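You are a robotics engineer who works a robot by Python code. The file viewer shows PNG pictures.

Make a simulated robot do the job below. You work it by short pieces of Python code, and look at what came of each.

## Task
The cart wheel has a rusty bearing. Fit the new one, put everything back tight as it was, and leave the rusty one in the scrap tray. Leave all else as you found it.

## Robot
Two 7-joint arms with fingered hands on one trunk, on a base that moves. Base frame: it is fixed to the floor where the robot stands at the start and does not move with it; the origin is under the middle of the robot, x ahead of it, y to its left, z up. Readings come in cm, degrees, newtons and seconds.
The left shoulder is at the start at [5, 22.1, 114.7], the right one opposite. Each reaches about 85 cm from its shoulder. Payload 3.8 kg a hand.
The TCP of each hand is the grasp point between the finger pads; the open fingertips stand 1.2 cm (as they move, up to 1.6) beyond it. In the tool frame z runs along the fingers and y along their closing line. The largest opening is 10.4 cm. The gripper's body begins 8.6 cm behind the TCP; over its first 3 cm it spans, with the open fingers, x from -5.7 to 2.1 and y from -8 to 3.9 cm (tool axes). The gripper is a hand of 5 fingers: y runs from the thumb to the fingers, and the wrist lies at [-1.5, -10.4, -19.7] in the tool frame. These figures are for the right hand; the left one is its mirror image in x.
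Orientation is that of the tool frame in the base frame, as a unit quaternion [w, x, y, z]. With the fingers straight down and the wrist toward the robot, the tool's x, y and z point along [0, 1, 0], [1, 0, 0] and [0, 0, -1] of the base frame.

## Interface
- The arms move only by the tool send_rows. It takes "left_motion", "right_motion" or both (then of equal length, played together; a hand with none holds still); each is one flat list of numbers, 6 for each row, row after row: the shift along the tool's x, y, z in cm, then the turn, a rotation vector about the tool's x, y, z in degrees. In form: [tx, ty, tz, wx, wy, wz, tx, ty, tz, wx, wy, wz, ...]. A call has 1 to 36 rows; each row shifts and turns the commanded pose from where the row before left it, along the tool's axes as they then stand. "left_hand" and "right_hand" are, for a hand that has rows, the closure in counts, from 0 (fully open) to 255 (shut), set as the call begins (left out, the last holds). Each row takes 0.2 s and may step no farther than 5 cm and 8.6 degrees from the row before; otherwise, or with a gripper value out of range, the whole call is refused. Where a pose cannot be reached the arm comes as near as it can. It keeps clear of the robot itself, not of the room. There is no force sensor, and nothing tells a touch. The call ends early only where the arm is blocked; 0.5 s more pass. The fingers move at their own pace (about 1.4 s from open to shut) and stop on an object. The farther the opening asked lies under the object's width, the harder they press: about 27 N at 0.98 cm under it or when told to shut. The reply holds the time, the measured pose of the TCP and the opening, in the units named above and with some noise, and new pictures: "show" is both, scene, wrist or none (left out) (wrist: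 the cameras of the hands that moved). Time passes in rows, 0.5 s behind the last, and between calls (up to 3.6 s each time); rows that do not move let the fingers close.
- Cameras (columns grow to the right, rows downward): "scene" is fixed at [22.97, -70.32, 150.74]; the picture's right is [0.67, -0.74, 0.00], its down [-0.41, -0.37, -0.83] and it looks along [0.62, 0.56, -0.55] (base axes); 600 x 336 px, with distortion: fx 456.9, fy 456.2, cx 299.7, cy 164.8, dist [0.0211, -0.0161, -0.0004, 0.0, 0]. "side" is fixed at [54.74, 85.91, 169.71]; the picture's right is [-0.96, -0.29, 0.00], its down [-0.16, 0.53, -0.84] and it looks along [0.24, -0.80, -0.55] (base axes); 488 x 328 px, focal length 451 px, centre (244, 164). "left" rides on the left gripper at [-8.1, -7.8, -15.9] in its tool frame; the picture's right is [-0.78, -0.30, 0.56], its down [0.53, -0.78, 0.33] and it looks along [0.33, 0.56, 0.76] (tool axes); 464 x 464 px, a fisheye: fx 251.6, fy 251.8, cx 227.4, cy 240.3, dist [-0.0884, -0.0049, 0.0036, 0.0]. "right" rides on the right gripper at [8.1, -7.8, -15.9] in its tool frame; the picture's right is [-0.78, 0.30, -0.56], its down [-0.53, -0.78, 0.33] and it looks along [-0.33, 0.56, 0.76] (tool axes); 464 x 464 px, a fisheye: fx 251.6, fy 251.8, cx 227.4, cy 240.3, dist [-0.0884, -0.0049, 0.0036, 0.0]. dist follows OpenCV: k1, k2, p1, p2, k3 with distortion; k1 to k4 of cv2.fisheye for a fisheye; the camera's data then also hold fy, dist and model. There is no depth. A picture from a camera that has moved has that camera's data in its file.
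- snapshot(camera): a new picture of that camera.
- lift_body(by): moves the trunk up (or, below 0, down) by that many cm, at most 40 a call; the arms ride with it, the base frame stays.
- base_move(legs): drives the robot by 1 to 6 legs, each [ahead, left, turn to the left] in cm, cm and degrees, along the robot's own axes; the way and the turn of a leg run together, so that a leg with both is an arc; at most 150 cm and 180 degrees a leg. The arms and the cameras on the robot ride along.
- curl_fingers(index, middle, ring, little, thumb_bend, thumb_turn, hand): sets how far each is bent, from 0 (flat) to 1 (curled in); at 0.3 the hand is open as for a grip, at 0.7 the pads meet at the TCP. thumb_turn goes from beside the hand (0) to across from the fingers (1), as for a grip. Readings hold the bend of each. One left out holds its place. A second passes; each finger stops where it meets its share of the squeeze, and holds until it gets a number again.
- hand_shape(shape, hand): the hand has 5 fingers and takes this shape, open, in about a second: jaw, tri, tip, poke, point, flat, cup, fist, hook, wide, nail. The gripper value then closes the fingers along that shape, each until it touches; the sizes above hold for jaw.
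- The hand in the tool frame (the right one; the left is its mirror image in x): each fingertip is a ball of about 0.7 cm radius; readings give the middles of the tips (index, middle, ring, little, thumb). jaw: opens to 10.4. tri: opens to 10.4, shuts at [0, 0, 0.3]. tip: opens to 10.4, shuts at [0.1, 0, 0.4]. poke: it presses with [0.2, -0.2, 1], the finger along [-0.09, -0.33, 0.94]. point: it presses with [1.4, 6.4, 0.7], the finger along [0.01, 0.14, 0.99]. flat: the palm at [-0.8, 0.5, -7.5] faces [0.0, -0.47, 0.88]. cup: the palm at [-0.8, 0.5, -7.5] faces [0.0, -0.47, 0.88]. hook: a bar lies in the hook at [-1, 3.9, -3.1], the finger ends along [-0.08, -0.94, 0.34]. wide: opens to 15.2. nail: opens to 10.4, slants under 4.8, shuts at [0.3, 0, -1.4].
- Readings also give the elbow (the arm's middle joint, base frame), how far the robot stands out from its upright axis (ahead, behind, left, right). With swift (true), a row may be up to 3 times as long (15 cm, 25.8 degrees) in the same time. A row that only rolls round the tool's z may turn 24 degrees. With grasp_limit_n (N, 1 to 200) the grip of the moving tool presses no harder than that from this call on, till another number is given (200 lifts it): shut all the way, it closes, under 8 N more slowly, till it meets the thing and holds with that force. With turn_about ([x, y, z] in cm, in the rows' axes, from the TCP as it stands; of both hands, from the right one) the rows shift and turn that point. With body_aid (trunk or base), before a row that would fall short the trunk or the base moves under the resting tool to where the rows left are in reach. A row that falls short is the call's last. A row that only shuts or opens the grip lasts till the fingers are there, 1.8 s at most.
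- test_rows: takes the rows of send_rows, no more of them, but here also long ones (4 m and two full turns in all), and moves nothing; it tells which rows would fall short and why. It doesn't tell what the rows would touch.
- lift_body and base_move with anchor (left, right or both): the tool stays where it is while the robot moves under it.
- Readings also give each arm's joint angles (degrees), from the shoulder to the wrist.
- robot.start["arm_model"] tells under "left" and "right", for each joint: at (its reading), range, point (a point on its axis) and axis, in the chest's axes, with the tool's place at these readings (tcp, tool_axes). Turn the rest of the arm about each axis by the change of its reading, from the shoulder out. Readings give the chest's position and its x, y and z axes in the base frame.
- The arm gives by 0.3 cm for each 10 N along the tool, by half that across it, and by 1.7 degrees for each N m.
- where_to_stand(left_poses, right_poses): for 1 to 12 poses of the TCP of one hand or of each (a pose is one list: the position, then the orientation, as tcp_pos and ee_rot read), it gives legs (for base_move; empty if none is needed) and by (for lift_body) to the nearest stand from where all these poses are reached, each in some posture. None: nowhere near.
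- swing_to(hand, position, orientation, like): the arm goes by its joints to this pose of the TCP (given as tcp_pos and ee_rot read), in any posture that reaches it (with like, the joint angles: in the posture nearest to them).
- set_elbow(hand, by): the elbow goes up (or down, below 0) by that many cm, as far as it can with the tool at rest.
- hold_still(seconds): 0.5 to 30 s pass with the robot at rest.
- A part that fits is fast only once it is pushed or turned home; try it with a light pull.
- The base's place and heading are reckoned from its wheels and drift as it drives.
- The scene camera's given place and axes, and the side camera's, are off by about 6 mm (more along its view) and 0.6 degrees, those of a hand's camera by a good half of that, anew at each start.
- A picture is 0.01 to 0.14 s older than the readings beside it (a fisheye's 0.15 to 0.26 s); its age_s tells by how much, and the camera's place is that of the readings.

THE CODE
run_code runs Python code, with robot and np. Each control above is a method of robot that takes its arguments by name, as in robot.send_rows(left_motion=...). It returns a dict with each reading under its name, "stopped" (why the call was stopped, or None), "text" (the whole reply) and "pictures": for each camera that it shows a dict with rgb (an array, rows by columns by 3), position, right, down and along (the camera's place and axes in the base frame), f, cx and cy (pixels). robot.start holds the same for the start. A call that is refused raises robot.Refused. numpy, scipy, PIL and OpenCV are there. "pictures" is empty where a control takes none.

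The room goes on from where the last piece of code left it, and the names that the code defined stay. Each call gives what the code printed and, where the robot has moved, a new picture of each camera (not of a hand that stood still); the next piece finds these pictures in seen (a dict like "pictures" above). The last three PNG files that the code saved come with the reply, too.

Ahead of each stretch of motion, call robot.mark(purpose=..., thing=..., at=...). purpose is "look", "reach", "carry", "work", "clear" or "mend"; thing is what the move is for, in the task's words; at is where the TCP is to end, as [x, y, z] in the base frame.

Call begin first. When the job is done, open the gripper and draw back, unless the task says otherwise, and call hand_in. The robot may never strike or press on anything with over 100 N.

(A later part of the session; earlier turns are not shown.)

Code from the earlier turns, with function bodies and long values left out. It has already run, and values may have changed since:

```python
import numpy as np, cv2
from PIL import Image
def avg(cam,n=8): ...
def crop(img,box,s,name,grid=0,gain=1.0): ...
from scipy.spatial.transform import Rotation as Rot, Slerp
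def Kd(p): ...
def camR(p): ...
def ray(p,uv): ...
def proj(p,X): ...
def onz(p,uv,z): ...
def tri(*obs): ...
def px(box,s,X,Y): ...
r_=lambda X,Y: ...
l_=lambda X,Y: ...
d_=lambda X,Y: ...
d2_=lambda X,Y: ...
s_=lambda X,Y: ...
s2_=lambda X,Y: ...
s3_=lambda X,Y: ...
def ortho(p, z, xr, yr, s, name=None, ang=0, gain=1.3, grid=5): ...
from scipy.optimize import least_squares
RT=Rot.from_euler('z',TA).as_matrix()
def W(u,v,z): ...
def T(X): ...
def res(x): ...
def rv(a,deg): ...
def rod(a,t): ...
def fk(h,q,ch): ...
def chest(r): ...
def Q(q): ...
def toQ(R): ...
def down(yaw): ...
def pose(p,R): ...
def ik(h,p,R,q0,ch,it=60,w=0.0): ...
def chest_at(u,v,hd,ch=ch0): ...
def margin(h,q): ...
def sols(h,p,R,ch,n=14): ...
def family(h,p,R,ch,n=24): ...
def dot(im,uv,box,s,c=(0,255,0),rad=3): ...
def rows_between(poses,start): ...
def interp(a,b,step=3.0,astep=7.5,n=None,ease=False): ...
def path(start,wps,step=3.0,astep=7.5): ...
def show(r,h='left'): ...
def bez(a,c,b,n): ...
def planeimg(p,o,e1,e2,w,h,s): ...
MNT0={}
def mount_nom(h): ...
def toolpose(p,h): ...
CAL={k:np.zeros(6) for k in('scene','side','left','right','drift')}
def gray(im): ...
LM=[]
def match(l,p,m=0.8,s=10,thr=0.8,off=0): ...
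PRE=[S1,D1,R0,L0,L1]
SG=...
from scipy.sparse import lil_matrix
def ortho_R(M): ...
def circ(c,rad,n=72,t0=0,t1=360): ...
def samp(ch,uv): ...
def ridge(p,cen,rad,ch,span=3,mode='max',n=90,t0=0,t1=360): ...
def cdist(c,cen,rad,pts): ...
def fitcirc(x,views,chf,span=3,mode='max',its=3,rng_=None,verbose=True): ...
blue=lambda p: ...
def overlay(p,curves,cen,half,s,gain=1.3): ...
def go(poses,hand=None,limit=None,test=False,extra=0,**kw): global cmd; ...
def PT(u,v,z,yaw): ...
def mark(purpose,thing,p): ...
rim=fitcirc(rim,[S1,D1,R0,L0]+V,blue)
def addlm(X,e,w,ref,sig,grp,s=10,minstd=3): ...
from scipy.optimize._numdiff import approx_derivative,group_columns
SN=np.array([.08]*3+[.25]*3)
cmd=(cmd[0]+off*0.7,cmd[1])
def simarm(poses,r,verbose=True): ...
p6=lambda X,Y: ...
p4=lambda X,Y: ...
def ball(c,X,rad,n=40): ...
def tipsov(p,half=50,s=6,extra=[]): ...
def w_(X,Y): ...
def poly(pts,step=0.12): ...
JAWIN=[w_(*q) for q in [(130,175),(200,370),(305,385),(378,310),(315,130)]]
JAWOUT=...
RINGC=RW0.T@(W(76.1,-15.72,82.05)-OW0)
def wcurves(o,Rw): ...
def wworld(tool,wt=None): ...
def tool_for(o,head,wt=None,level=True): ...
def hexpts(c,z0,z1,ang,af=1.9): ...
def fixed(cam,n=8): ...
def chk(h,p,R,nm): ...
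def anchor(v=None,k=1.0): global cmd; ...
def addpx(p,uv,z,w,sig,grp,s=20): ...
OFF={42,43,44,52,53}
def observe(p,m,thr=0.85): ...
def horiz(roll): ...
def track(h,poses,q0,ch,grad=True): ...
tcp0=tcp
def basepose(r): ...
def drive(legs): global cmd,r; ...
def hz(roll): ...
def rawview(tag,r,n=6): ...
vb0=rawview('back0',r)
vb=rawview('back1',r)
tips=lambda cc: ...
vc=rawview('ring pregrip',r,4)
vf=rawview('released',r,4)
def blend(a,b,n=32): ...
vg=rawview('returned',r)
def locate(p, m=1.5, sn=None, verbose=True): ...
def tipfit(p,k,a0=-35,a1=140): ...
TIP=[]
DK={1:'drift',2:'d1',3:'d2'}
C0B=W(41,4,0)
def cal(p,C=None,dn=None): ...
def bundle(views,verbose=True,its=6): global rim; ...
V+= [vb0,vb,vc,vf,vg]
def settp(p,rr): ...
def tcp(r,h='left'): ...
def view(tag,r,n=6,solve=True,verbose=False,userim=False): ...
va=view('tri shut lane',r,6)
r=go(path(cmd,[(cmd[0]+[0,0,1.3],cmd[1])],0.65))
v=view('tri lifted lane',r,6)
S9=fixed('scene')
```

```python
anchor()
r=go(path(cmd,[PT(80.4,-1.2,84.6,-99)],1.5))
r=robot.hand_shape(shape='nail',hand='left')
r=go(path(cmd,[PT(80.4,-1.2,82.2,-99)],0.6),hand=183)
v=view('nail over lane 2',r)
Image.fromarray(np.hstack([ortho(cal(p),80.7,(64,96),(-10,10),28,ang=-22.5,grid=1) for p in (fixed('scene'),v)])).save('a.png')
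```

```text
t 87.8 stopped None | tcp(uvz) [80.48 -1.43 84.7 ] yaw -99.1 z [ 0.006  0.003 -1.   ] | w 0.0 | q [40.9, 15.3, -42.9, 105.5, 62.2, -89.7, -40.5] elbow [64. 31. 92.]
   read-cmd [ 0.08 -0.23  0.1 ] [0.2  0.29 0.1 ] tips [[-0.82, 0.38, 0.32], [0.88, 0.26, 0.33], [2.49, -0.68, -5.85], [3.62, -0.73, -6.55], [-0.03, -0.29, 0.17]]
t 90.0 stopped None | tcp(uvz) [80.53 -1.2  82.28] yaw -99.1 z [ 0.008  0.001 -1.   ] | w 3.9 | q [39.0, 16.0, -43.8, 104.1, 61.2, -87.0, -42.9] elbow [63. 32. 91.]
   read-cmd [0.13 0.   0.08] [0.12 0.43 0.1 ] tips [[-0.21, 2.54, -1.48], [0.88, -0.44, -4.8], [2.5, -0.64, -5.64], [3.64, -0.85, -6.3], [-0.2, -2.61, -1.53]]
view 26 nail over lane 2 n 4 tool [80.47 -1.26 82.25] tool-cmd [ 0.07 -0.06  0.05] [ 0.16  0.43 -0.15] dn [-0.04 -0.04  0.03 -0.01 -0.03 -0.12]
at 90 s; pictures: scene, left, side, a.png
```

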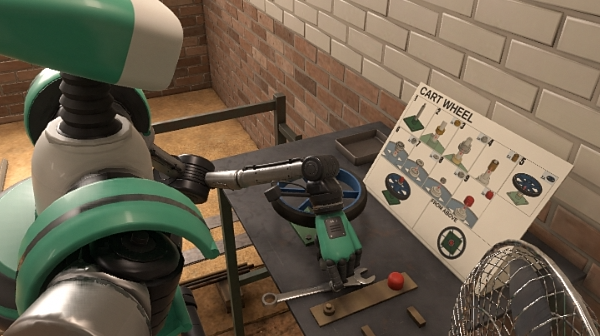

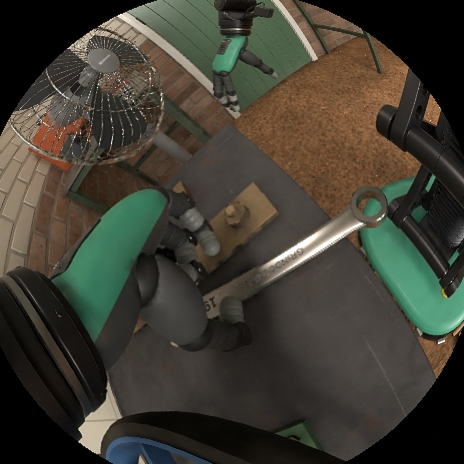

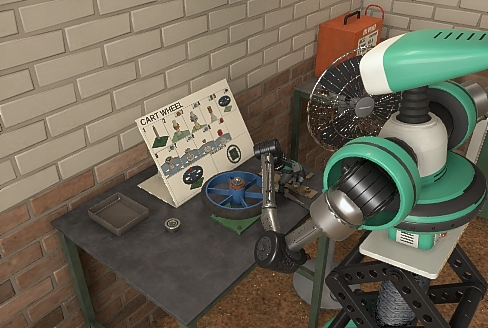

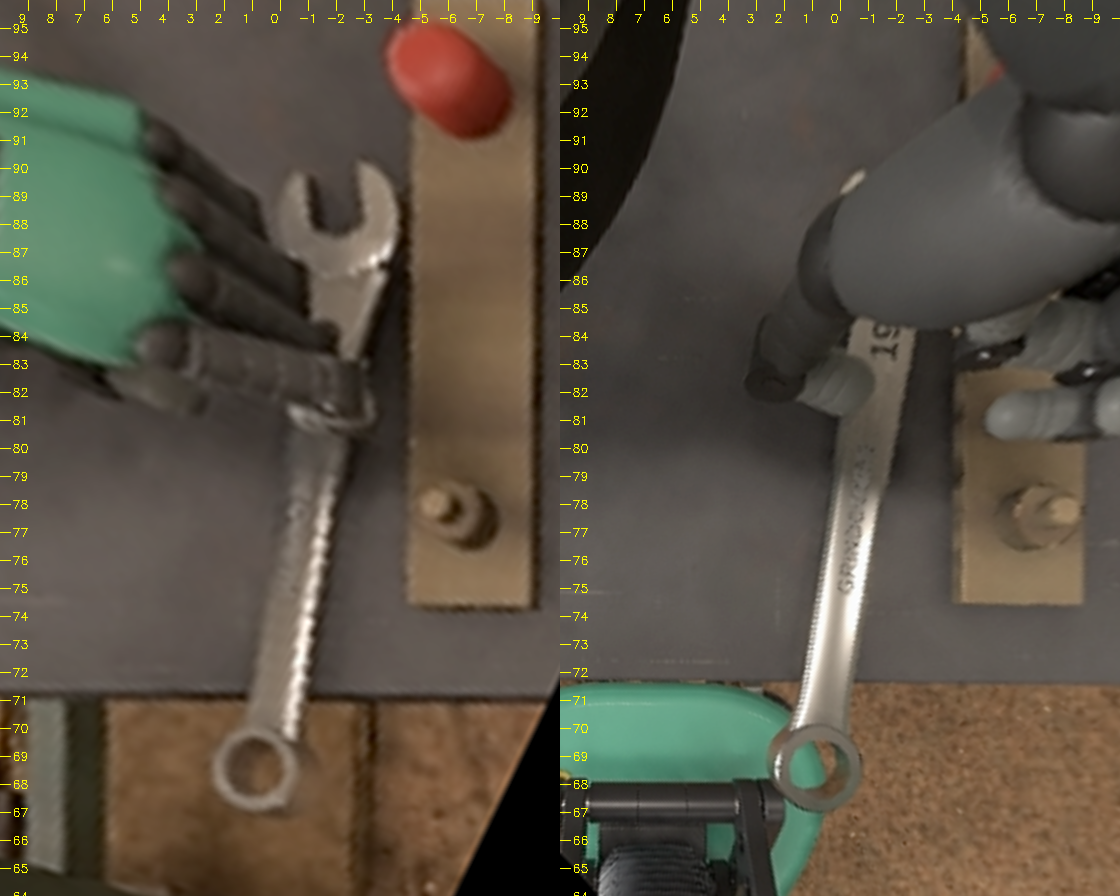

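```python
anchor()
r=go(path(cmd,[PT(80.3,-1.0,80.4,-99)+(1.0,),PT(80.3,-1.0,79.3,-99)+(0.4,)]))
r=go([],hand=255,limit=8,extra=1)
NP0=cmd
ps=[PT(80.3-0.5*(k/5)**2,-1.0,79.3+3.6*k/5,-99) for k in range(1,6)]
r=go(ps)
v=view('nail raised',r);S9=fixed('scene')
crop(v['rgb'],(125,150,405,380),4,'a.png',10,1.4)
crop(S9['rgb'],(255,235,395,325),8,'b.png',10,1.4)
```

```text
t 91.6 stopped None | tcp(uvz) [80.46 -1.11 79.49] yaw -98.9 z [ 0.008 -0.001 -1.   ] | w 2.96 | q [36.6, 16.9, -44.8, 102.4, 60.2, -83.7, -45.8] elbow [61. 32. 91.]
   read-cmd [ 0.16 -0.11  0.19] [ 0.01  0.47 -0.05] tips [[-0.2, 2.21, -1.43], [0.92, -0.4, -4.65], [2.43, -0.8, -5.48], [3.64, -0.76, -6.19], [-0.13, -2.22, -1.51]]
t 93.1 stopped None | tcp(uvz) [80.45 -0.92 79.51] yaw -98.9 z [ 0.008  0.001 -1.   ] | w 1.4 | q [36.6, 16.9, -44.8, 102.3, 60.1, -83.8, -45.7] elbow [62. 32. 91.]
   read-cmd [0.15 0.08 0.21] [ 0.12  0.43 -0.08] tips [[-0.28, 1.45, -1.28], [1.0, -0.39, -5.07], [2.57, -0.62, -6.0], [3.61, -0.81, -6.47], [-0.31, -1.68, -1.47]]
t 94.5 stopped None | tcp(uvz) [79.69 -1.05 83.07] yaw -98.9 z [ 0.008  0.001 -1.   ] | w 1.29 | q [38.6, 16.8, -43.9, 106.7, 61.3, -87.6, -41.2] elbow [63. 32. 91.]
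   read-cmd [-0.11 -0.05  0.17] [ 0.12  0.43 -0.08] tips [[-0.41, 1.28, -1.22], [0.9, -0.16, -5.83], [2.52, -0.51, -6.46], [3.78, -0.58, -6.88], [-0.26, -1.6, -1.45]]
view 27 nail raised n 4 tool [79.7  -0.89 82.93] tool-cmd [-0.1   0.11  0.03] [ 0.28  0.51 -0.16] dn [ 0.08  0.11 -0.09  0.09  0.07 -0.04]
at 95 s; pictures: scene, left, side, a.png, b.png
```

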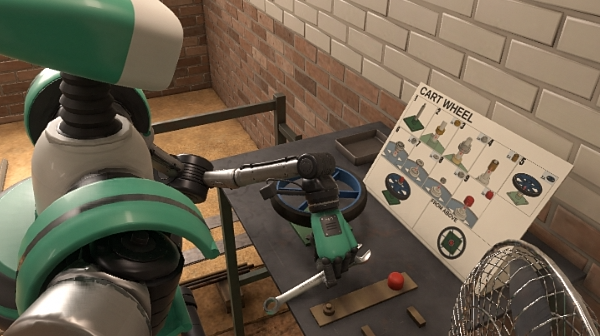

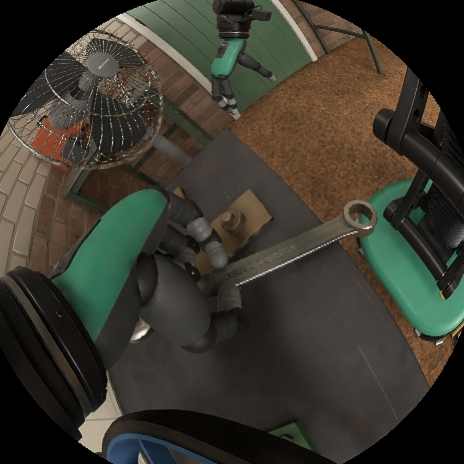

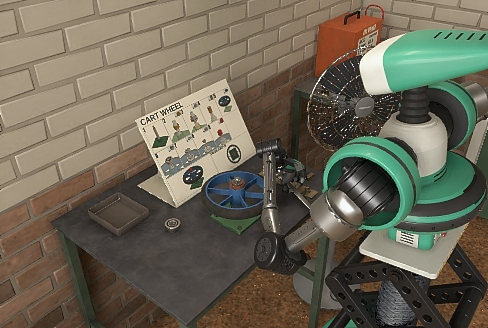

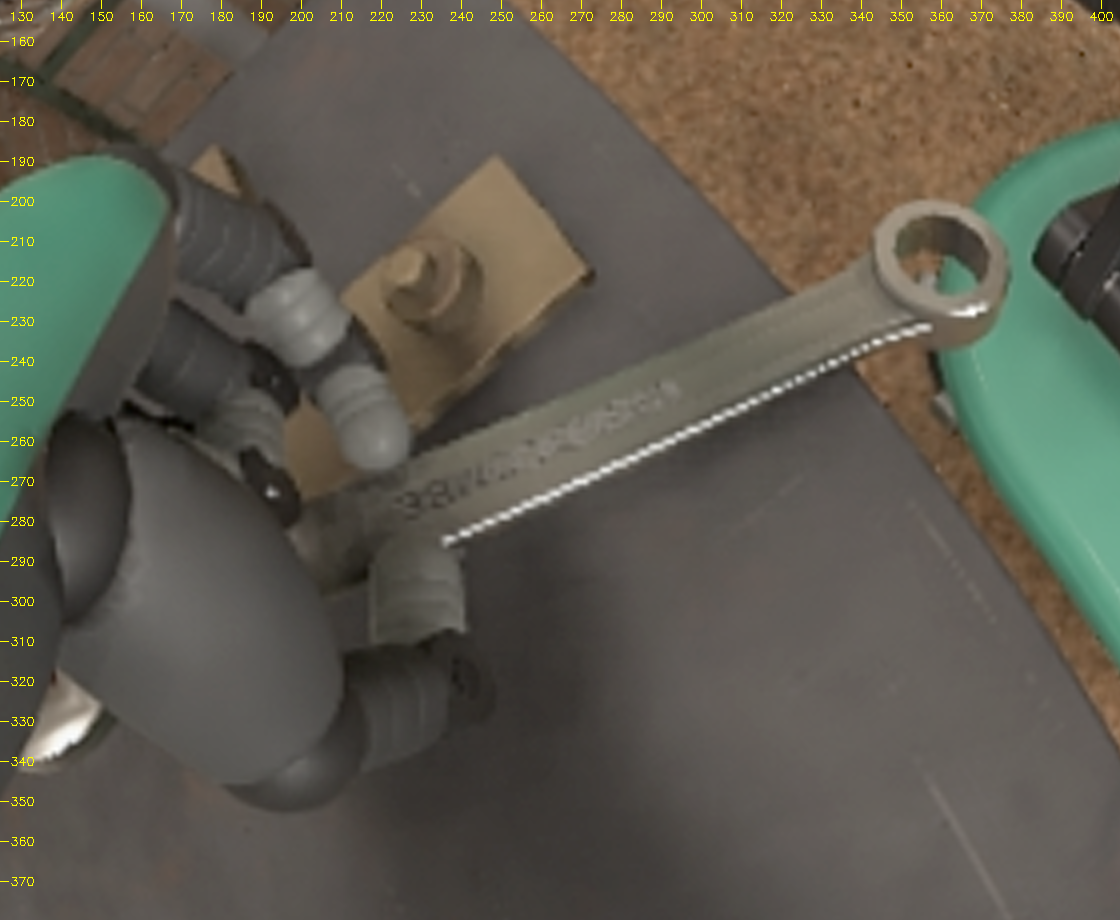

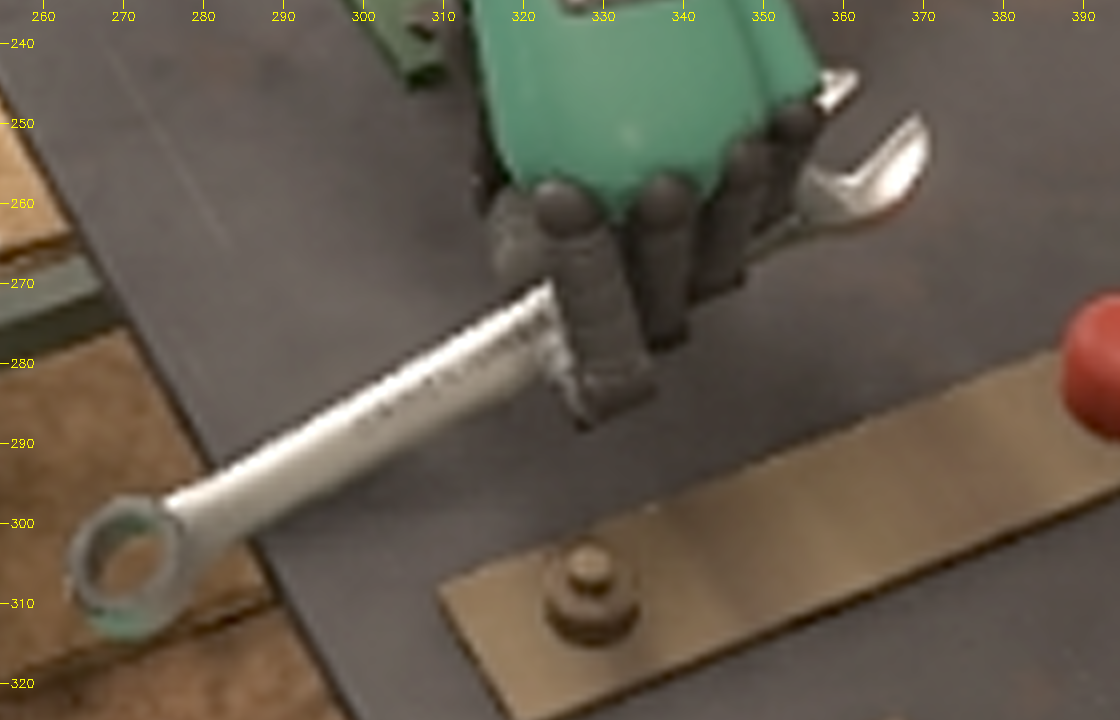

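```python
anchor()
z0=T(cmd[0])[2]
ps=[]
for k in range(1,13):
    t=k/12;s=0.5*t+0.5*t*t*(3-2*t);ps.append(PT(79.7-0.7*t**2,-0.9-13.6*s,z0+0.1,-99+12*min(1,1.6*t)))
mark('mend','dropped wrench: rest it on its block',W(79,-14.5,80.3))
r=go(ps)
v=view('nail over block',r);S9=fixed('scene')
crop(v['rgb'],(125,150,425,400),3.6,'a.png',10,1.4)
Image.fromarray(ortho(cal(v),81.2,(64,96),(-24,-4),28,ang=-22.5,grid=1)).save('b.png')
```

```text
t 97.4 stopped None | tcp(uvz) [ 79.1  -14.56  82.93] yaw -87.4 z [ 0.012  0.003 -1.   ] | w 1.29 | q [46.9, 0.9, -58.2, 93.8, 47.7, -77.0, -20.3] elbow [66. 23. 93.]
   read-cmd [ 0.1  -0.06 -0.11] [0.11 0.67 0.38] tips [[-0.41, 1.28, -1.22], [0.9, -0.16, -5.83], [2.52, -0.51, -6.46], [3.78, -0.58, -6.88], [-0.26, -1.6, -1.45]]
view 28 nail over block n 9 tool [ 78.99 -14.72  82.98] tool-cmd [-0.01 -0.22 -0.06] [0.3  0.67 0.24] dn [-0.12 -0.06  0.04  0.16 -0.04 -0.14]
at 97 s; pictures: scene, left, side, a.png, b.png
```

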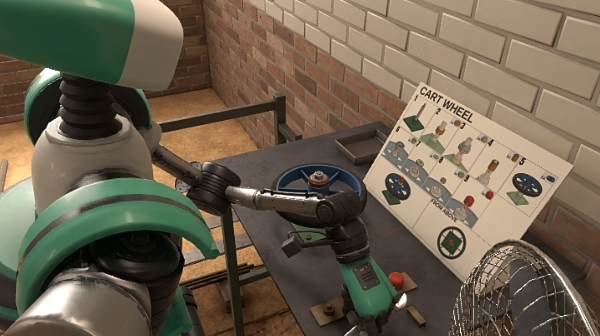

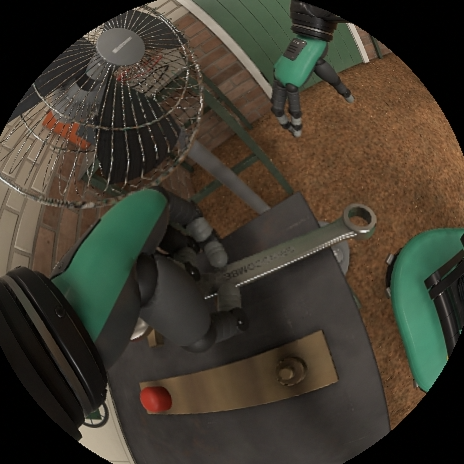

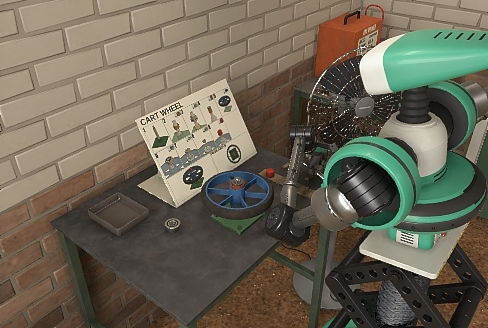

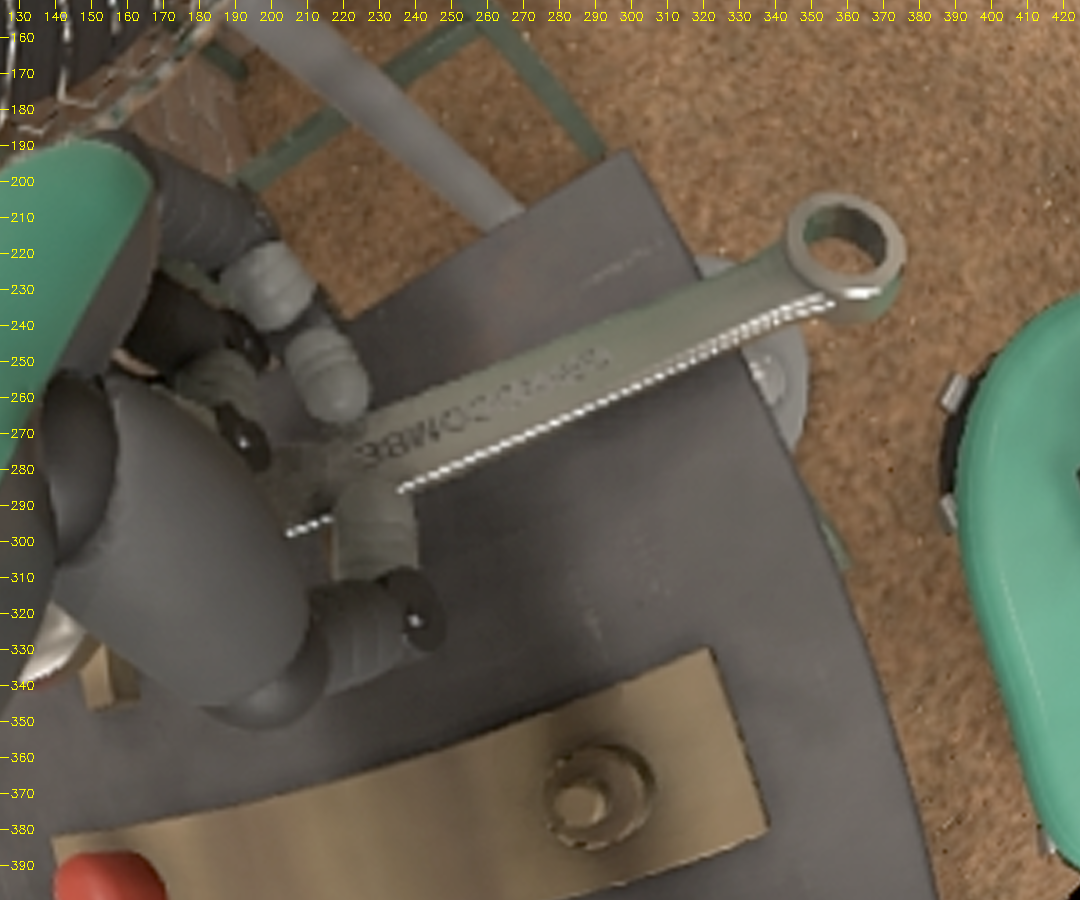

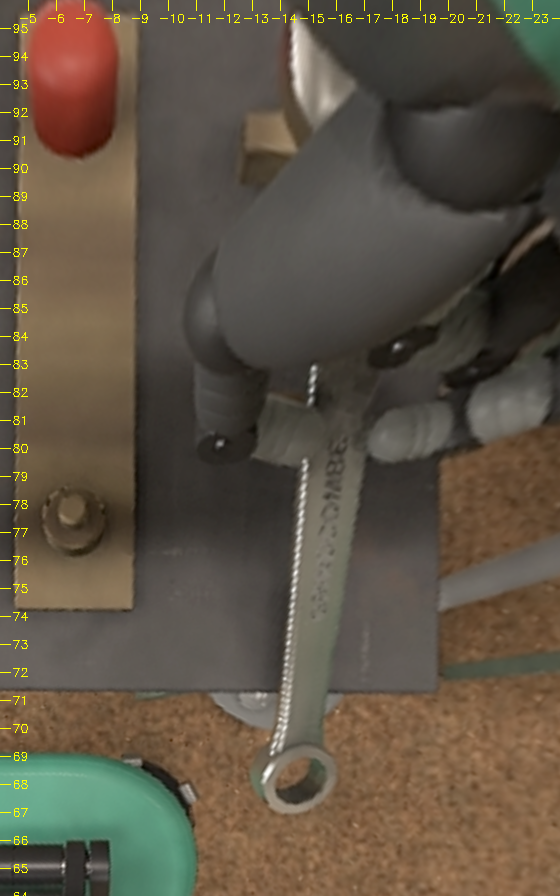

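```python
anchor()
r=go(path(cmd,[PT(78.95,-14.6,81.0,-90)+(0.8,),PT(78.95,-14.6,80.15,-90)+(0.4,)]))
r=go([],hand=178,extra=1)
r=go(path(cmd,[PT(78.9,-14.6,82.2,-90)+(1.1,),PT(77.3,-14.6,84.6,-90)+(1.5,)]))
r=robot.hand_shape(shape='tri',hand='left')
r=go(path(cmd,[PT(77.2,-14.7,83.4,-90)],0.4),hand=168,extra=1)
v=view('tri over propped',r);S9=fixed('scene');D9=fixed('side')
Image.fromarray(np.hstack([ortho(cal(p),81.3,(64,96),(-22,-8),32,ang=-22.5,grid=1) for p in (S9,v)])).save('a.png')
crop(v['rgb'],(125,150,425,400),3.6,'b.png',10,1.4)
```

```text
t 99.1 stopped None | tcp(uvz) [ 79.04 -14.47  80.47] yaw -89.9 z [ 0.012  0.    -1.   ] | w 1.38 | q [45.6, 1.4, -59.1, 91.1, 49.1, -74.3, -25.2] elbow [65. 24. 92.]
   read-cmd [0.09 0.13 0.32] [ 0.02  0.69 -0.05] tips [[-0.25, 1.37, -1.28], [0.9, -0.16, -5.83], [2.53, -0.38, -6.44], [3.78, -0.58, -6.88], [-0.26, -1.6, -1.45]]
t 100.6 stopped None | tcp(uvz) [ 79.05 -14.41  80.23] yaw -89.9 z [ 0.011  0.006 -1.   ] | w 3.13 | q [45.5, 1.5, -59.2, 90.8, 49.0, -74.2, -25.3] elbow [65. 24. 92.]
   read-cmd [0.1  0.19 0.08] [ 0.36  0.62 -0.05] tips [[-0.22, 2.31, -1.39], [0.87, -0.44, -4.79], [2.48, -0.71, -5.67], [3.59, -0.87, -6.38], [-0.25, -2.45, -1.39]]
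t 101.9 stopped None | tcp(uvz) [ 77.45 -14.37  84.64] yaw -89.9 z [ 0.011  0.004 -1.   ] | w 3.13 | q [47.3, 1.1, -58.3, 97.3, 49.1, -79.8, -19.9] elbow [66. 24. 93.]
   read-cmd [0.15 0.23 0.04] [ 0.25  0.64 -0.05] tips [[-0.22, 2.31, -1.39], [0.94, -0.37, -4.71], [2.49, -0.68, -5.53], [3.62, -0.83, -6.21], [-0.25, -2.45, -1.39]]
t 104.3 stopped None | tcp(uvz) [ 77.39 -14.7   83.41] yaw -89.9 z [ 0.009  0.004 -1.   ] | w 3.96 | q [46.4, 1.3, -59.0, 96.4, 48.6, -78.4, -20.6] elbow [66. 23. 93.]
   read-cmd [0.19 0.   0.01] [ 0.22  0.53 -0.05] tips [[-0.93, 2.4, 0.42], [0.91, 2.22, 0.4], [2.48, -0.72, -5.6], [3.57, -0.78, -6.24], [-0.04, -2.88, 0.36]]
view 29 tri over propped n 8 tool [ 77.3  -14.68  83.39] tool-cmd [ 0.1   0.02 -0.01] [ 0.35  0.67 -0.24] dn [-0.05  0.01  0.01  0.12  0.12 -0.17]
at 104 s; pictures: scene, left, side, a.png, b.png
```

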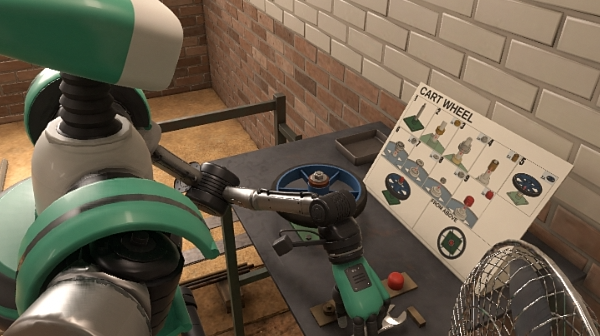

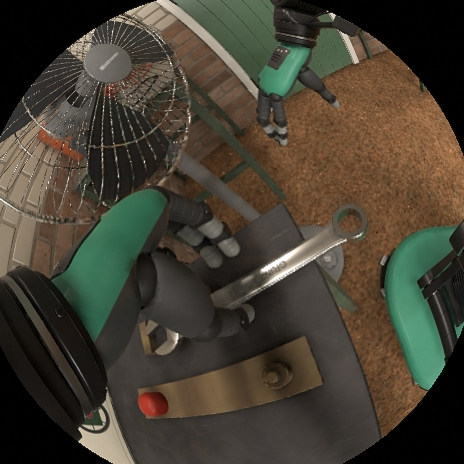

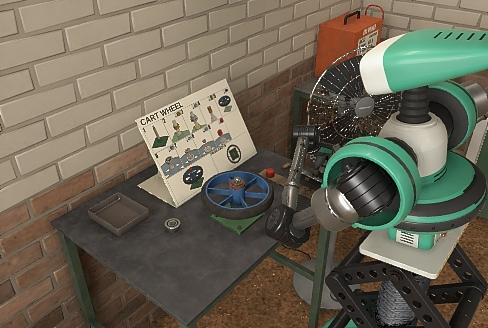

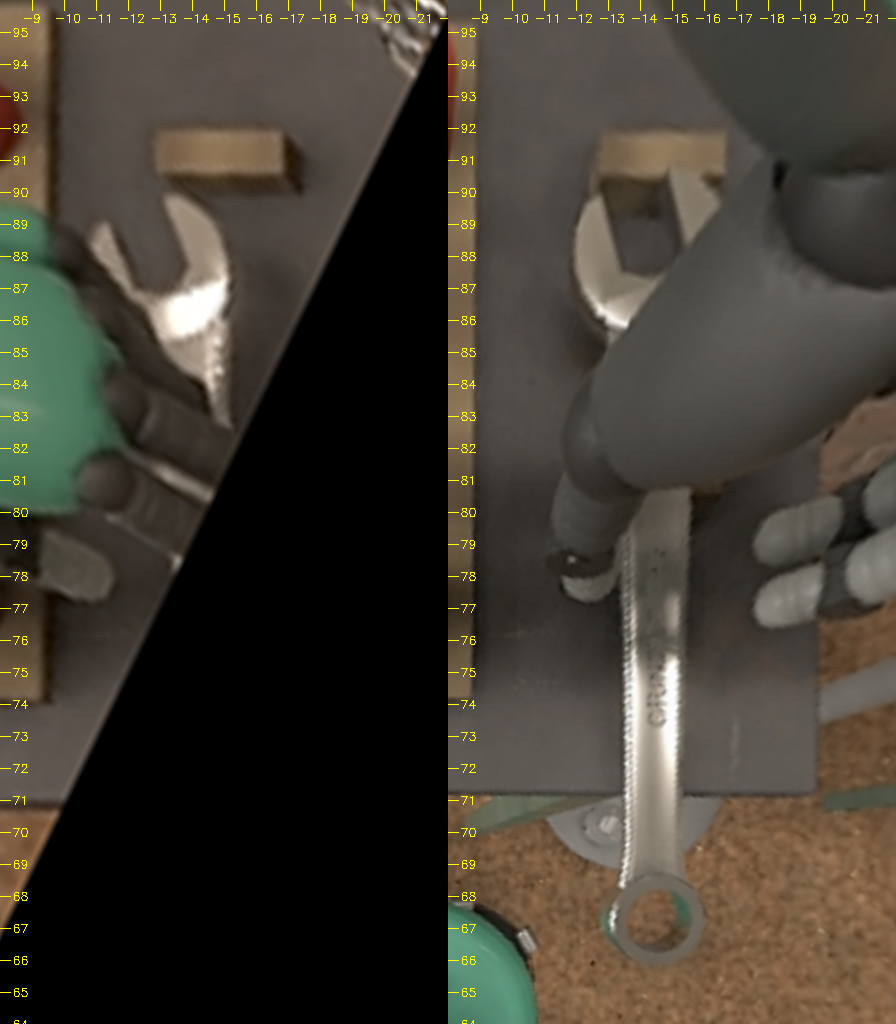

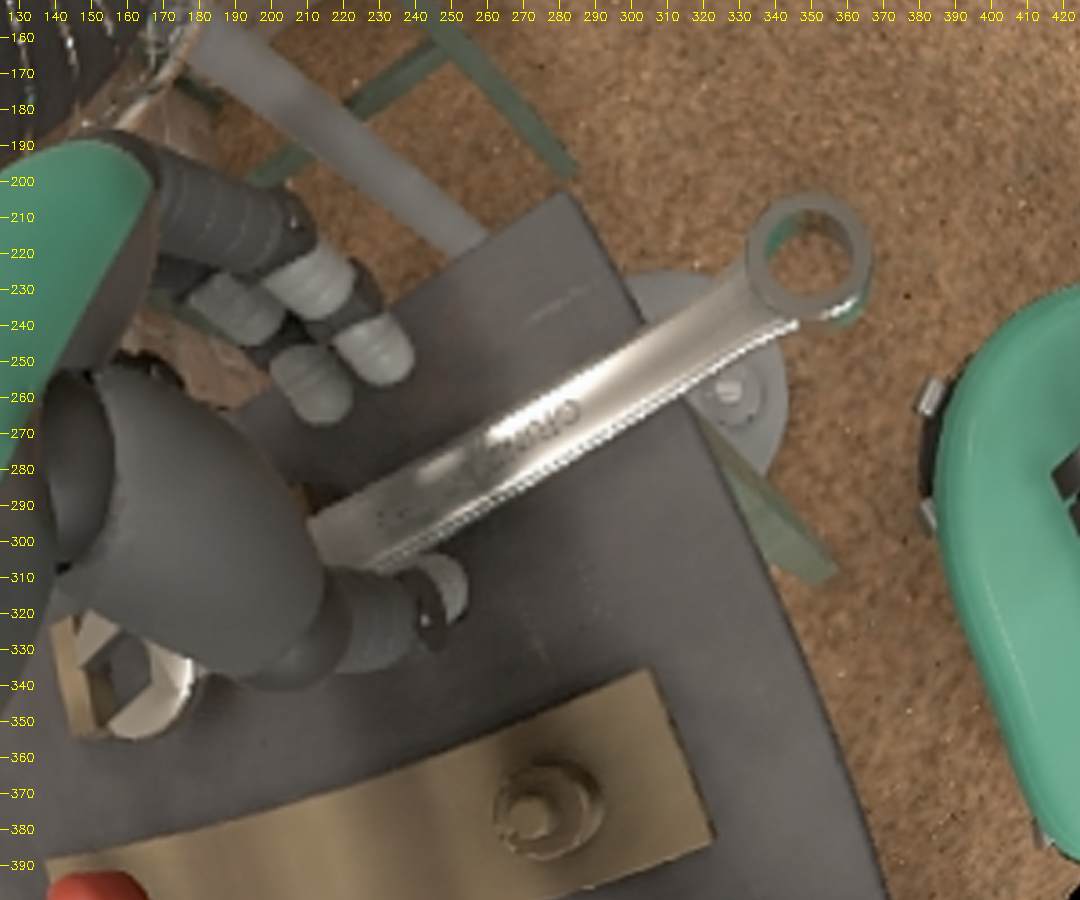

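```python
def fitw(obs,o0,Rw0,verbose=True,prior=(1,1,1,6,6,6)):
    # obs: list of (cal cam, model point, pixel)
    def f(x):
        Rw=Rw0@Rot.from_rotvec(np.radians(x[3:])).as_matrix();o=o0+x[:3]
        return np.r_[np.concatenate([(proj(c,o+Rw@m)[0]-uv)/0.4 for c,m,uv in obs]),x/np.array(prior)]
    s=least_squares(f,np.zeros(6));x=s.x
    if verbose:print((s.fun[:-6]*0.4).round(1))
    return o0+x[:3],Rw0@Rot.from_rotvec(np.radians(x[3:])).as_matrix()
c29=cal(v);cs=cal(S9)
os_=lambda X,Y:proj(cs,W(96-Y/32,-8-X/32,81.3))[0];ov_=lambda X,Y:proj(c29,W(96-Y/32,-8-(X-448)/32,81.3))[0]
obs=[(cs,JAWIN[0],os_(106,224)),(cs,JAWIN[4],os_(166,198)),(cs,JAWIN[3],os_(188,270)),(c29,JAWIN[0],ov_(603,196)),(c29,JAWIN[1],ov_(620,271)),(c29,JAWIN[4],ov_(668,170)),(c29,RINGC,px((125,150),3.6,807,255))]
o,Rw=fitw(obs,W(87.2,-13.7,82.6),RT@Rot.from_euler('zy',[15,-6],degrees=True).as_matrix())
AXW=-RINGC/np.linalg.norm(RINGC)
def wreport(o,Rw):
    a=RT.T@Rw@AXW;s=RT.T@Rw@np.cross([0,0,1],AXW);sl=RT.T@Rw[:,0]
    print('seat',T(o).round(2),'ring',T(o+Rw@RINGC).round(2),'heading %.1f pitch %.1f roll(left up) %.1f slot %.1f'%(np.degrees(np.arctan2(a[1],a[0])),np.degrees(np.arcsin(a[2])),np.degrees(np.arcsin(s[2])),np.degrees(np.arctan2(sl[1],sl[0]))))
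wreport(o,Rw)
print('mid at 10',T(o+Rw@(RINGC+10*AXW+[0,0,-0.4])).round(2))
Image.fromarray(np.vstack([np.hstack([overlay(v,wcurves(o,Rw),o,30,9),overlay(v,wcurves(o,Rw),o+Rw@RINGC,30,9,1.2)]),np.hstack([overlay(S9,wcurves(o,Rw),o,18,15),overlay(D9,wcurves(o,Rw),o+Rw@RINGC,18,15,1.2)])])).save('a.png')
```

```text
[ 0.6  0.1 -1.   0.2  0.3 -0.3 -0.1  0.6 -0.1 -0.1  0.3 -0.5 -0.1  0. ]
seat [ 87.06 -13.67  82.7 ] ring [ 67.17 -15.1   80.03] heading 4.1 pitch 7.6 roll(left up) -5.8 slot 17.9
mid at 10 [ 77.11 -14.43  80.96]
at 104 s; pictures: a.png
```

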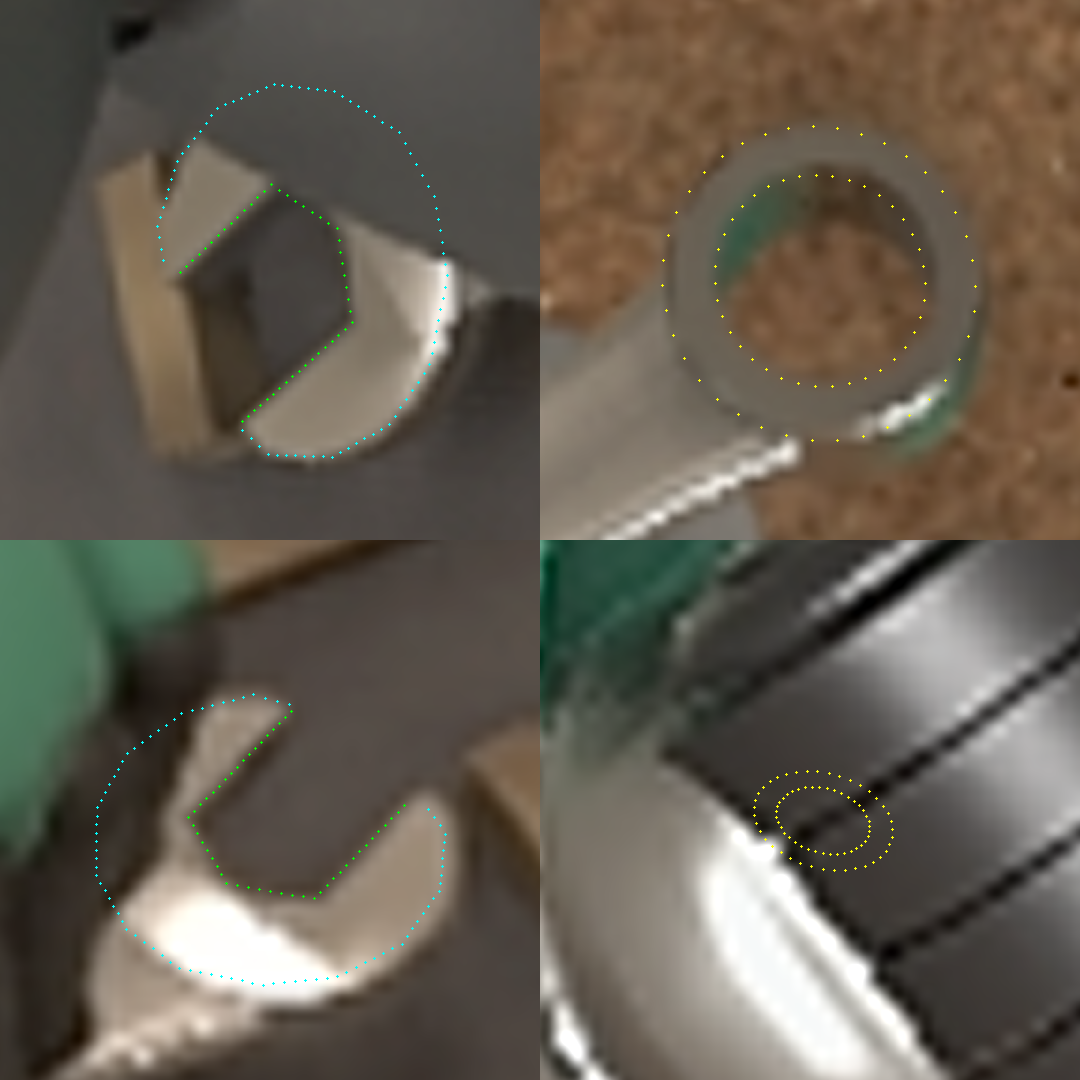

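```python
def anchorR(v=None,k=1.0):
    global cmd
    t,R=cal(v or V[-1])['tool'];cmd=(t,cmd[1]@Rot.from_rotvec(k*Rot.from_matrix(cmd[1].T@R).as_rotvec()).as_matrix())
anchorR(k=0.85)
def toolR(head,pitch=0,roll=0):
    R=down(head-90);return R@Rot.from_rotvec(np.radians([0,pitch,0])).as_matrix()@Rot.from_rotvec(np.radians([roll,0,0])).as_matrix()
Rg=toolR(3.8,6.6);print(RT.T@Rg[:,0])
G=W(77.15,-14.42,81.1)-0.30*Rg[:,2]+0.08*Rg[:,1]
mark('reach','wrench',G)
r=go(path(cmd,[(G-1.0*Rg[:,2],Rg,0.6),(G,Rg,0.5)],astep=3.5))
r=go([],hand=255,limit=12,extra=1)
va=view('tri grip propped',r,6)
r=go(path(cmd,[(cmd[0]+[0,0,1.6],cmd[1])],0.55))
vb_=view('tri lifted',r,6)
r=robot.hold_still(seconds=3);show(r);print(r['left_fingertips'])
v=view('tri held 3s',r,6)
Image.fromarray(np.vstack([np.hstack([crop(p['rgb'],(125,170,385,380),2.6,None,0,1.4) for p in (va,vb_)]),np.hstack([crop(p['rgb'],(125,170,385,380),2.6,None,0,1.4) for p in (v,v)])])).save('a.png')
```

```text
[0.9911888  0.06583469 0.11493715]
t 105.7 stopped None | tcp(uvz) [ 77.08 -14.41  81.43] yaw -86.5 z [ 0.112  0.003 -0.994] | w 3.58 | q [43.3, 4.1, -62.6, 101.0, 39.4, -74.0, -16.8] elbow [64. 25. 91.]
   read-cmd [-0.04  0.09  0.03] [-0.23 -0.18  0.23] tips [[-0.93, 2.4, 0.42], [0.89, 2.45, 0.41], [2.51, -0.71, -5.51], [3.57, -0.78, -6.24], [-0.07, -2.49, 0.26]]
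t 107.0 stopped None | tcp(uvz) [ 77.09 -14.45  81.43] yaw -86.5 z [ 0.112  0.003 -0.994] | w 1.76 | q [43.3, 4.1, -62.6, 101.0, 39.4, -74.0, -16.8] elbow [64. 25. 91.]
   read-cmd [-0.03  0.06  0.03] [-0.23 -0.18  0.23] tips [[-0.89, 1.39, 0.43], [0.85, 1.54, 0.42], [2.51, -0.71, -5.51], [3.57, -0.78, -6.24], [-0.03, -1.71, 0.25]]
view 30 tri grip propped n 9 tool [ 77.07 -14.42  81.44] tool-cmd [-0.05  0.08  0.04] [-0.18 -0.11  0.28] dn [ 0.07 -0.02  0.05  0.05  0.05  0.03]
t 108.3 stopped None | tcp(uvz) [ 77.2  -14.51  83.21] yaw -86.4 z [ 0.112  0.003 -0.994] | w 1.69 | q [44.5, 3.5, -61.8, 102.0, 40.1, -76.0, -15.9] elbow [65. 25. 92.]
   read-cmd [ 0.08 -0.01  0.21] [-0.23 -0.18  0.22] tips [[-0.88, 1.35, 0.3], [0.84, 1.56, 0.39], [2.54, -0.56, -6.56], [3.72, -0.62, -7.07], [0.02, -1.55, 0.22]]
view 31 tri lifted n 8 tool [ 77.07 -14.49  82.95] tool-cmd [-0.05  0.01 -0.05] [-0.16 -0.19  0.29] dn [-0.05  0.04 -0.13 -0.01 -0.01  0.03]
t 111.3 stopped None | tcp(uvz) [ 77.2  -14.5   83.18] yaw -86.5 z [ 0.112  0.003 -0.994] | w 1.69 | q [44.5, 3.5, -61.8, 102.0, 40.1, -76.0, -16.0] elbow [64. 25. 92.]
[[-0.84, 1.51, 0.35], [0.9, 1.37, 0.35], [2.56, -0.38, -6.6], [3.67, -0.56, -7.13], [-0.23, -1.6, 0.36]]
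view 32 tri held 3s n 8 tool [ 77.09 -14.45  83.01] tool-cmd [-0.03  0.05  0.01] [-0.16 -0.13  0.29] dn [-0.03  0.05 -0.05 -0.02  0.05  0.01]
at 111 s; pictures: scene, left, side, a.png
```

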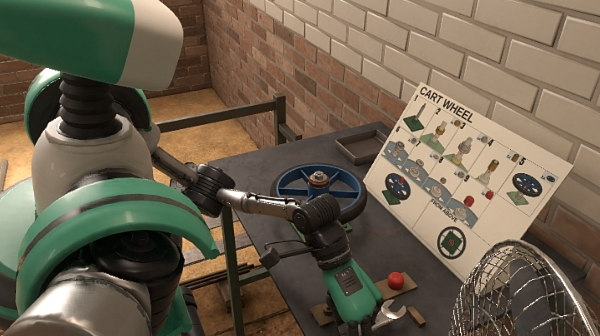

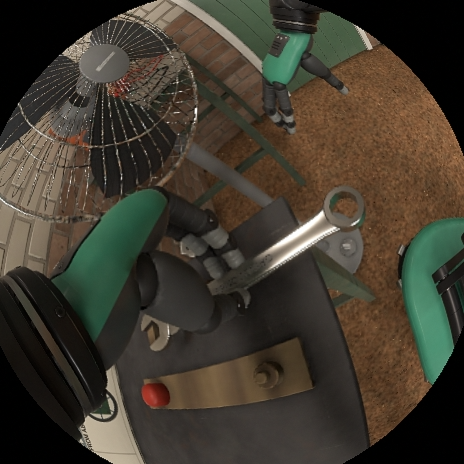

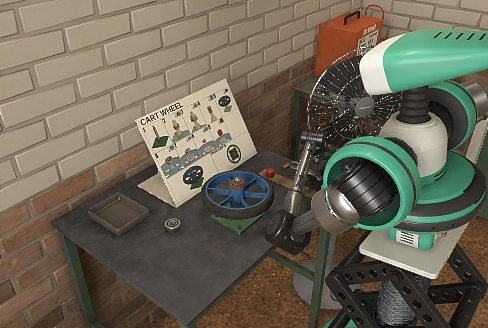

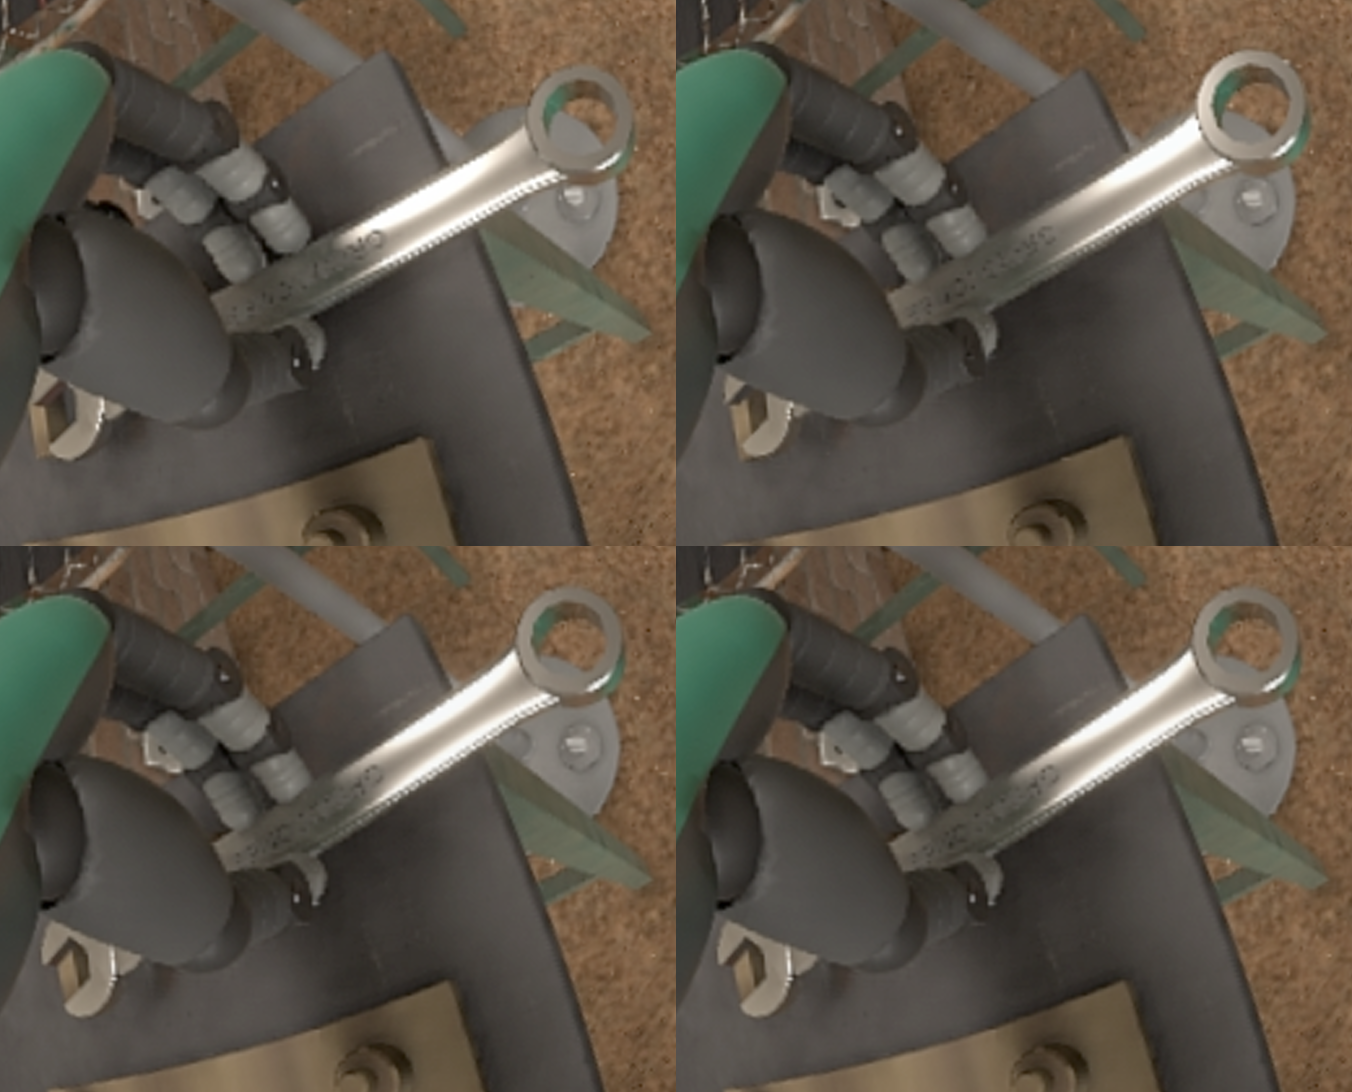

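```python
def wmodel():
    P_,N_=[],[]
    def add(pts,step=0.15,trim=0):
        for a,b in zip(pts[:-1],pts[1:]):
            n=max(2,int(np.linalg.norm(b-a)/step))
            for t in (np.arange(n)+.5)/n:P_.append(a+(b-a)*t);N_.append((b-a)/np.linalg.norm(b-a))
    add(JAWIN);add(JAWOUT[:5]);add(JAWOUT[-6:]);nj=len(P_)
    for rr in(1.06,1.53):
        for t in np.linspace(0,2*np.pi,36,endpoint=False):P_.append(RINGC+rr*np.array([np.cos(t),np.sin(t),0]));N_.append(np.array([-np.sin(t),np.cos(t),0]))
    return np.array(P_),np.array(N_),nj
WP,WN,NJ=wmodel()
def edges(p,c,X,Tg,span,mask=None):
    a=proj(c,X);b=proj(c,X+0.02*Tg);tg=b-a;tg/=np.linalg.norm(tg,axis=1)[:,None];n=np.c_[tg[:,1],-tg[:,0]]
    s=np.arange(-span,span+.01,.125);im=np.log(p['rgb'].astype(float)+25)
    pr=np.stack([samp(im[...,i],a[:,None]+s[None,:,None]*n[:,None]) for i in range(3)],-1)
    g=np.linalg.norm(np.gradient(pr,axis=1),axis=2)*np.exp(-0.5*(s/(1.2*span))**2);k=g.argmax(1);ok=(k>0)&(k<len(s)-1)&(g.max(1)>0.008)
    return a+s[k,None]*n,n,ok
def trackw(p,wt,extra=(),spans=(5,3,2,1.2),use=None,verbose=True):
    c=cal(p);tool=c['tool'];o,Rw=wworld(tool,wt);use=np.ones(len(WP),bool) if use is None else use
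    for span in spans:
        E=[]
        for q,cc,u_ in [(p,c,use)]+[(q,cal(q),np.arange(len(WP))<NJ if j else np.ones(len(WP),bool)) for q,j in extra]:
            e,n,ok=edges(q,cc,o+WP@Rw.T,WN@Rw.T,span if q is p else min(span,2));ok&=u_;E.append((cc,e[ok],n[ok],WP[ok]))
        mid=RINGC/2
        def mk(x):
            R2=Rw@Rot.from_rotvec(np.radians(x[3:])).as_matrix();return o+Rw@mid+x[:3]-R2@mid,R2
        def f(x):
            o2,R2=mk(x);return np.r_[np.concatenate([((proj(cc,o2+m@R2.T)-e)*n).sum(1)/0.4 for cc,e,n,m in E]),x/np.array([.5,.5,.5,3,3,3])]
        s=least_squares(f,np.zeros(6),loss='cauchy',f_scale=max(1,span/2));o,Rw=mk(s.x)
    wt2=(tool[1].T@(o-tool[0]),tool[1].T@Rw)
    if verbose:
        a=wt2[1]@AXW;sd=wt2[1]@np.cross([0,0,1],AXW);g=wt2[0]+wt2[1]@[0,0,-0.4];g=g-a*g[0]/a[0]
        print(p['tag'],'in hand: seat',wt2[0].round(2),'mid at grip',g.round(2),'yaw %.1f pitch %.1f roll %.1f'%(-np.degrees(np.arctan2(a[1],a[0])),-np.degrees(np.arcsin(a[2])),-np.degrees(np.arcsin(sd[2]))),'res %.2f'%(0.4*np.median(np.abs(s.fun[:-6]))))
    return wt2
def wshow(p,wt,extra=[],half=30,s=9):
    o,Rw=wworld(cal(p)['tool'],wt);return np.hstack([overlay(p,wcurves(o,Rw)+extra,o,half,s),overlay(p,wcurves(o,Rw),o+Rw@RINGC,half,s,1.2)])
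t,R=cal(va)['tool'];o2=W(87.1,-13.7,82.7);Rw2=RT@Rot.from_euler('ZYX',[3.8,-6.6,0],degrees=True).as_matrix()@Rot.from_euler('z',13.8,degrees=True).as_matrix()
WT=(R.T@(o2-t),R.T@Rw2)
ims=[]
r=robot.hold_still(seconds=3);print(r['left_fingertips']);v2=view('tri held 6s',r,6)
for p in (va,vb_,v,v2):
    WT=trackw(p,WT,spans=(6,5,3,2,1.2));ims.append(wshow(p,WT,half=30,s=5.5))
Image.fromarray(np.vstack([np.hstack(ims[:2]),np.hstack(ims[2:])])).save('a.png')
```

```text
[[-0.84, 1.51, 0.35], [0.9, 1.37, 0.35], [2.56, -0.38, -6.6], [3.67, -0.56, -7.13], [-0.12, -1.65, 0.3]]
view 33 tri held 6s n 8 tool [ 77.1  -14.45  83.01] tool-cmd [-0.02  0.05  0.01] [-0.16 -0.13  0.28] dn [-0.02  0.04 -0.04 -0.02  0.04 -0.  ]
tri grip propped in hand: seat [1.021e+01 3.000e-02 1.000e-02] mid at grip [0.   0.05 0.56] yaw 0.0 pitch 0.9 roll -2.6 res 0.33
tri lifted in hand: seat [10.1   0.12  0.72] mid at grip [ 0.   -0.13  0.53] yaw -1.6 pitch -3.3 roll -4.4 res 0.19
tri held 3s in hand: seat [10.12 -0.47  0.43] mid at grip [ 0.   -0.2   0.89] yaw 1.2 pitch 0.4 roll -7.3 res 0.30
tri held 6s in hand: seat [10.09 -0.29  0.35] mid at grip [ 0.   -0.15  0.52] yaw 0.5 pitch -1.3 roll -7.8 res 0.23
at 114 s; pictures: scene, side, a.png
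```

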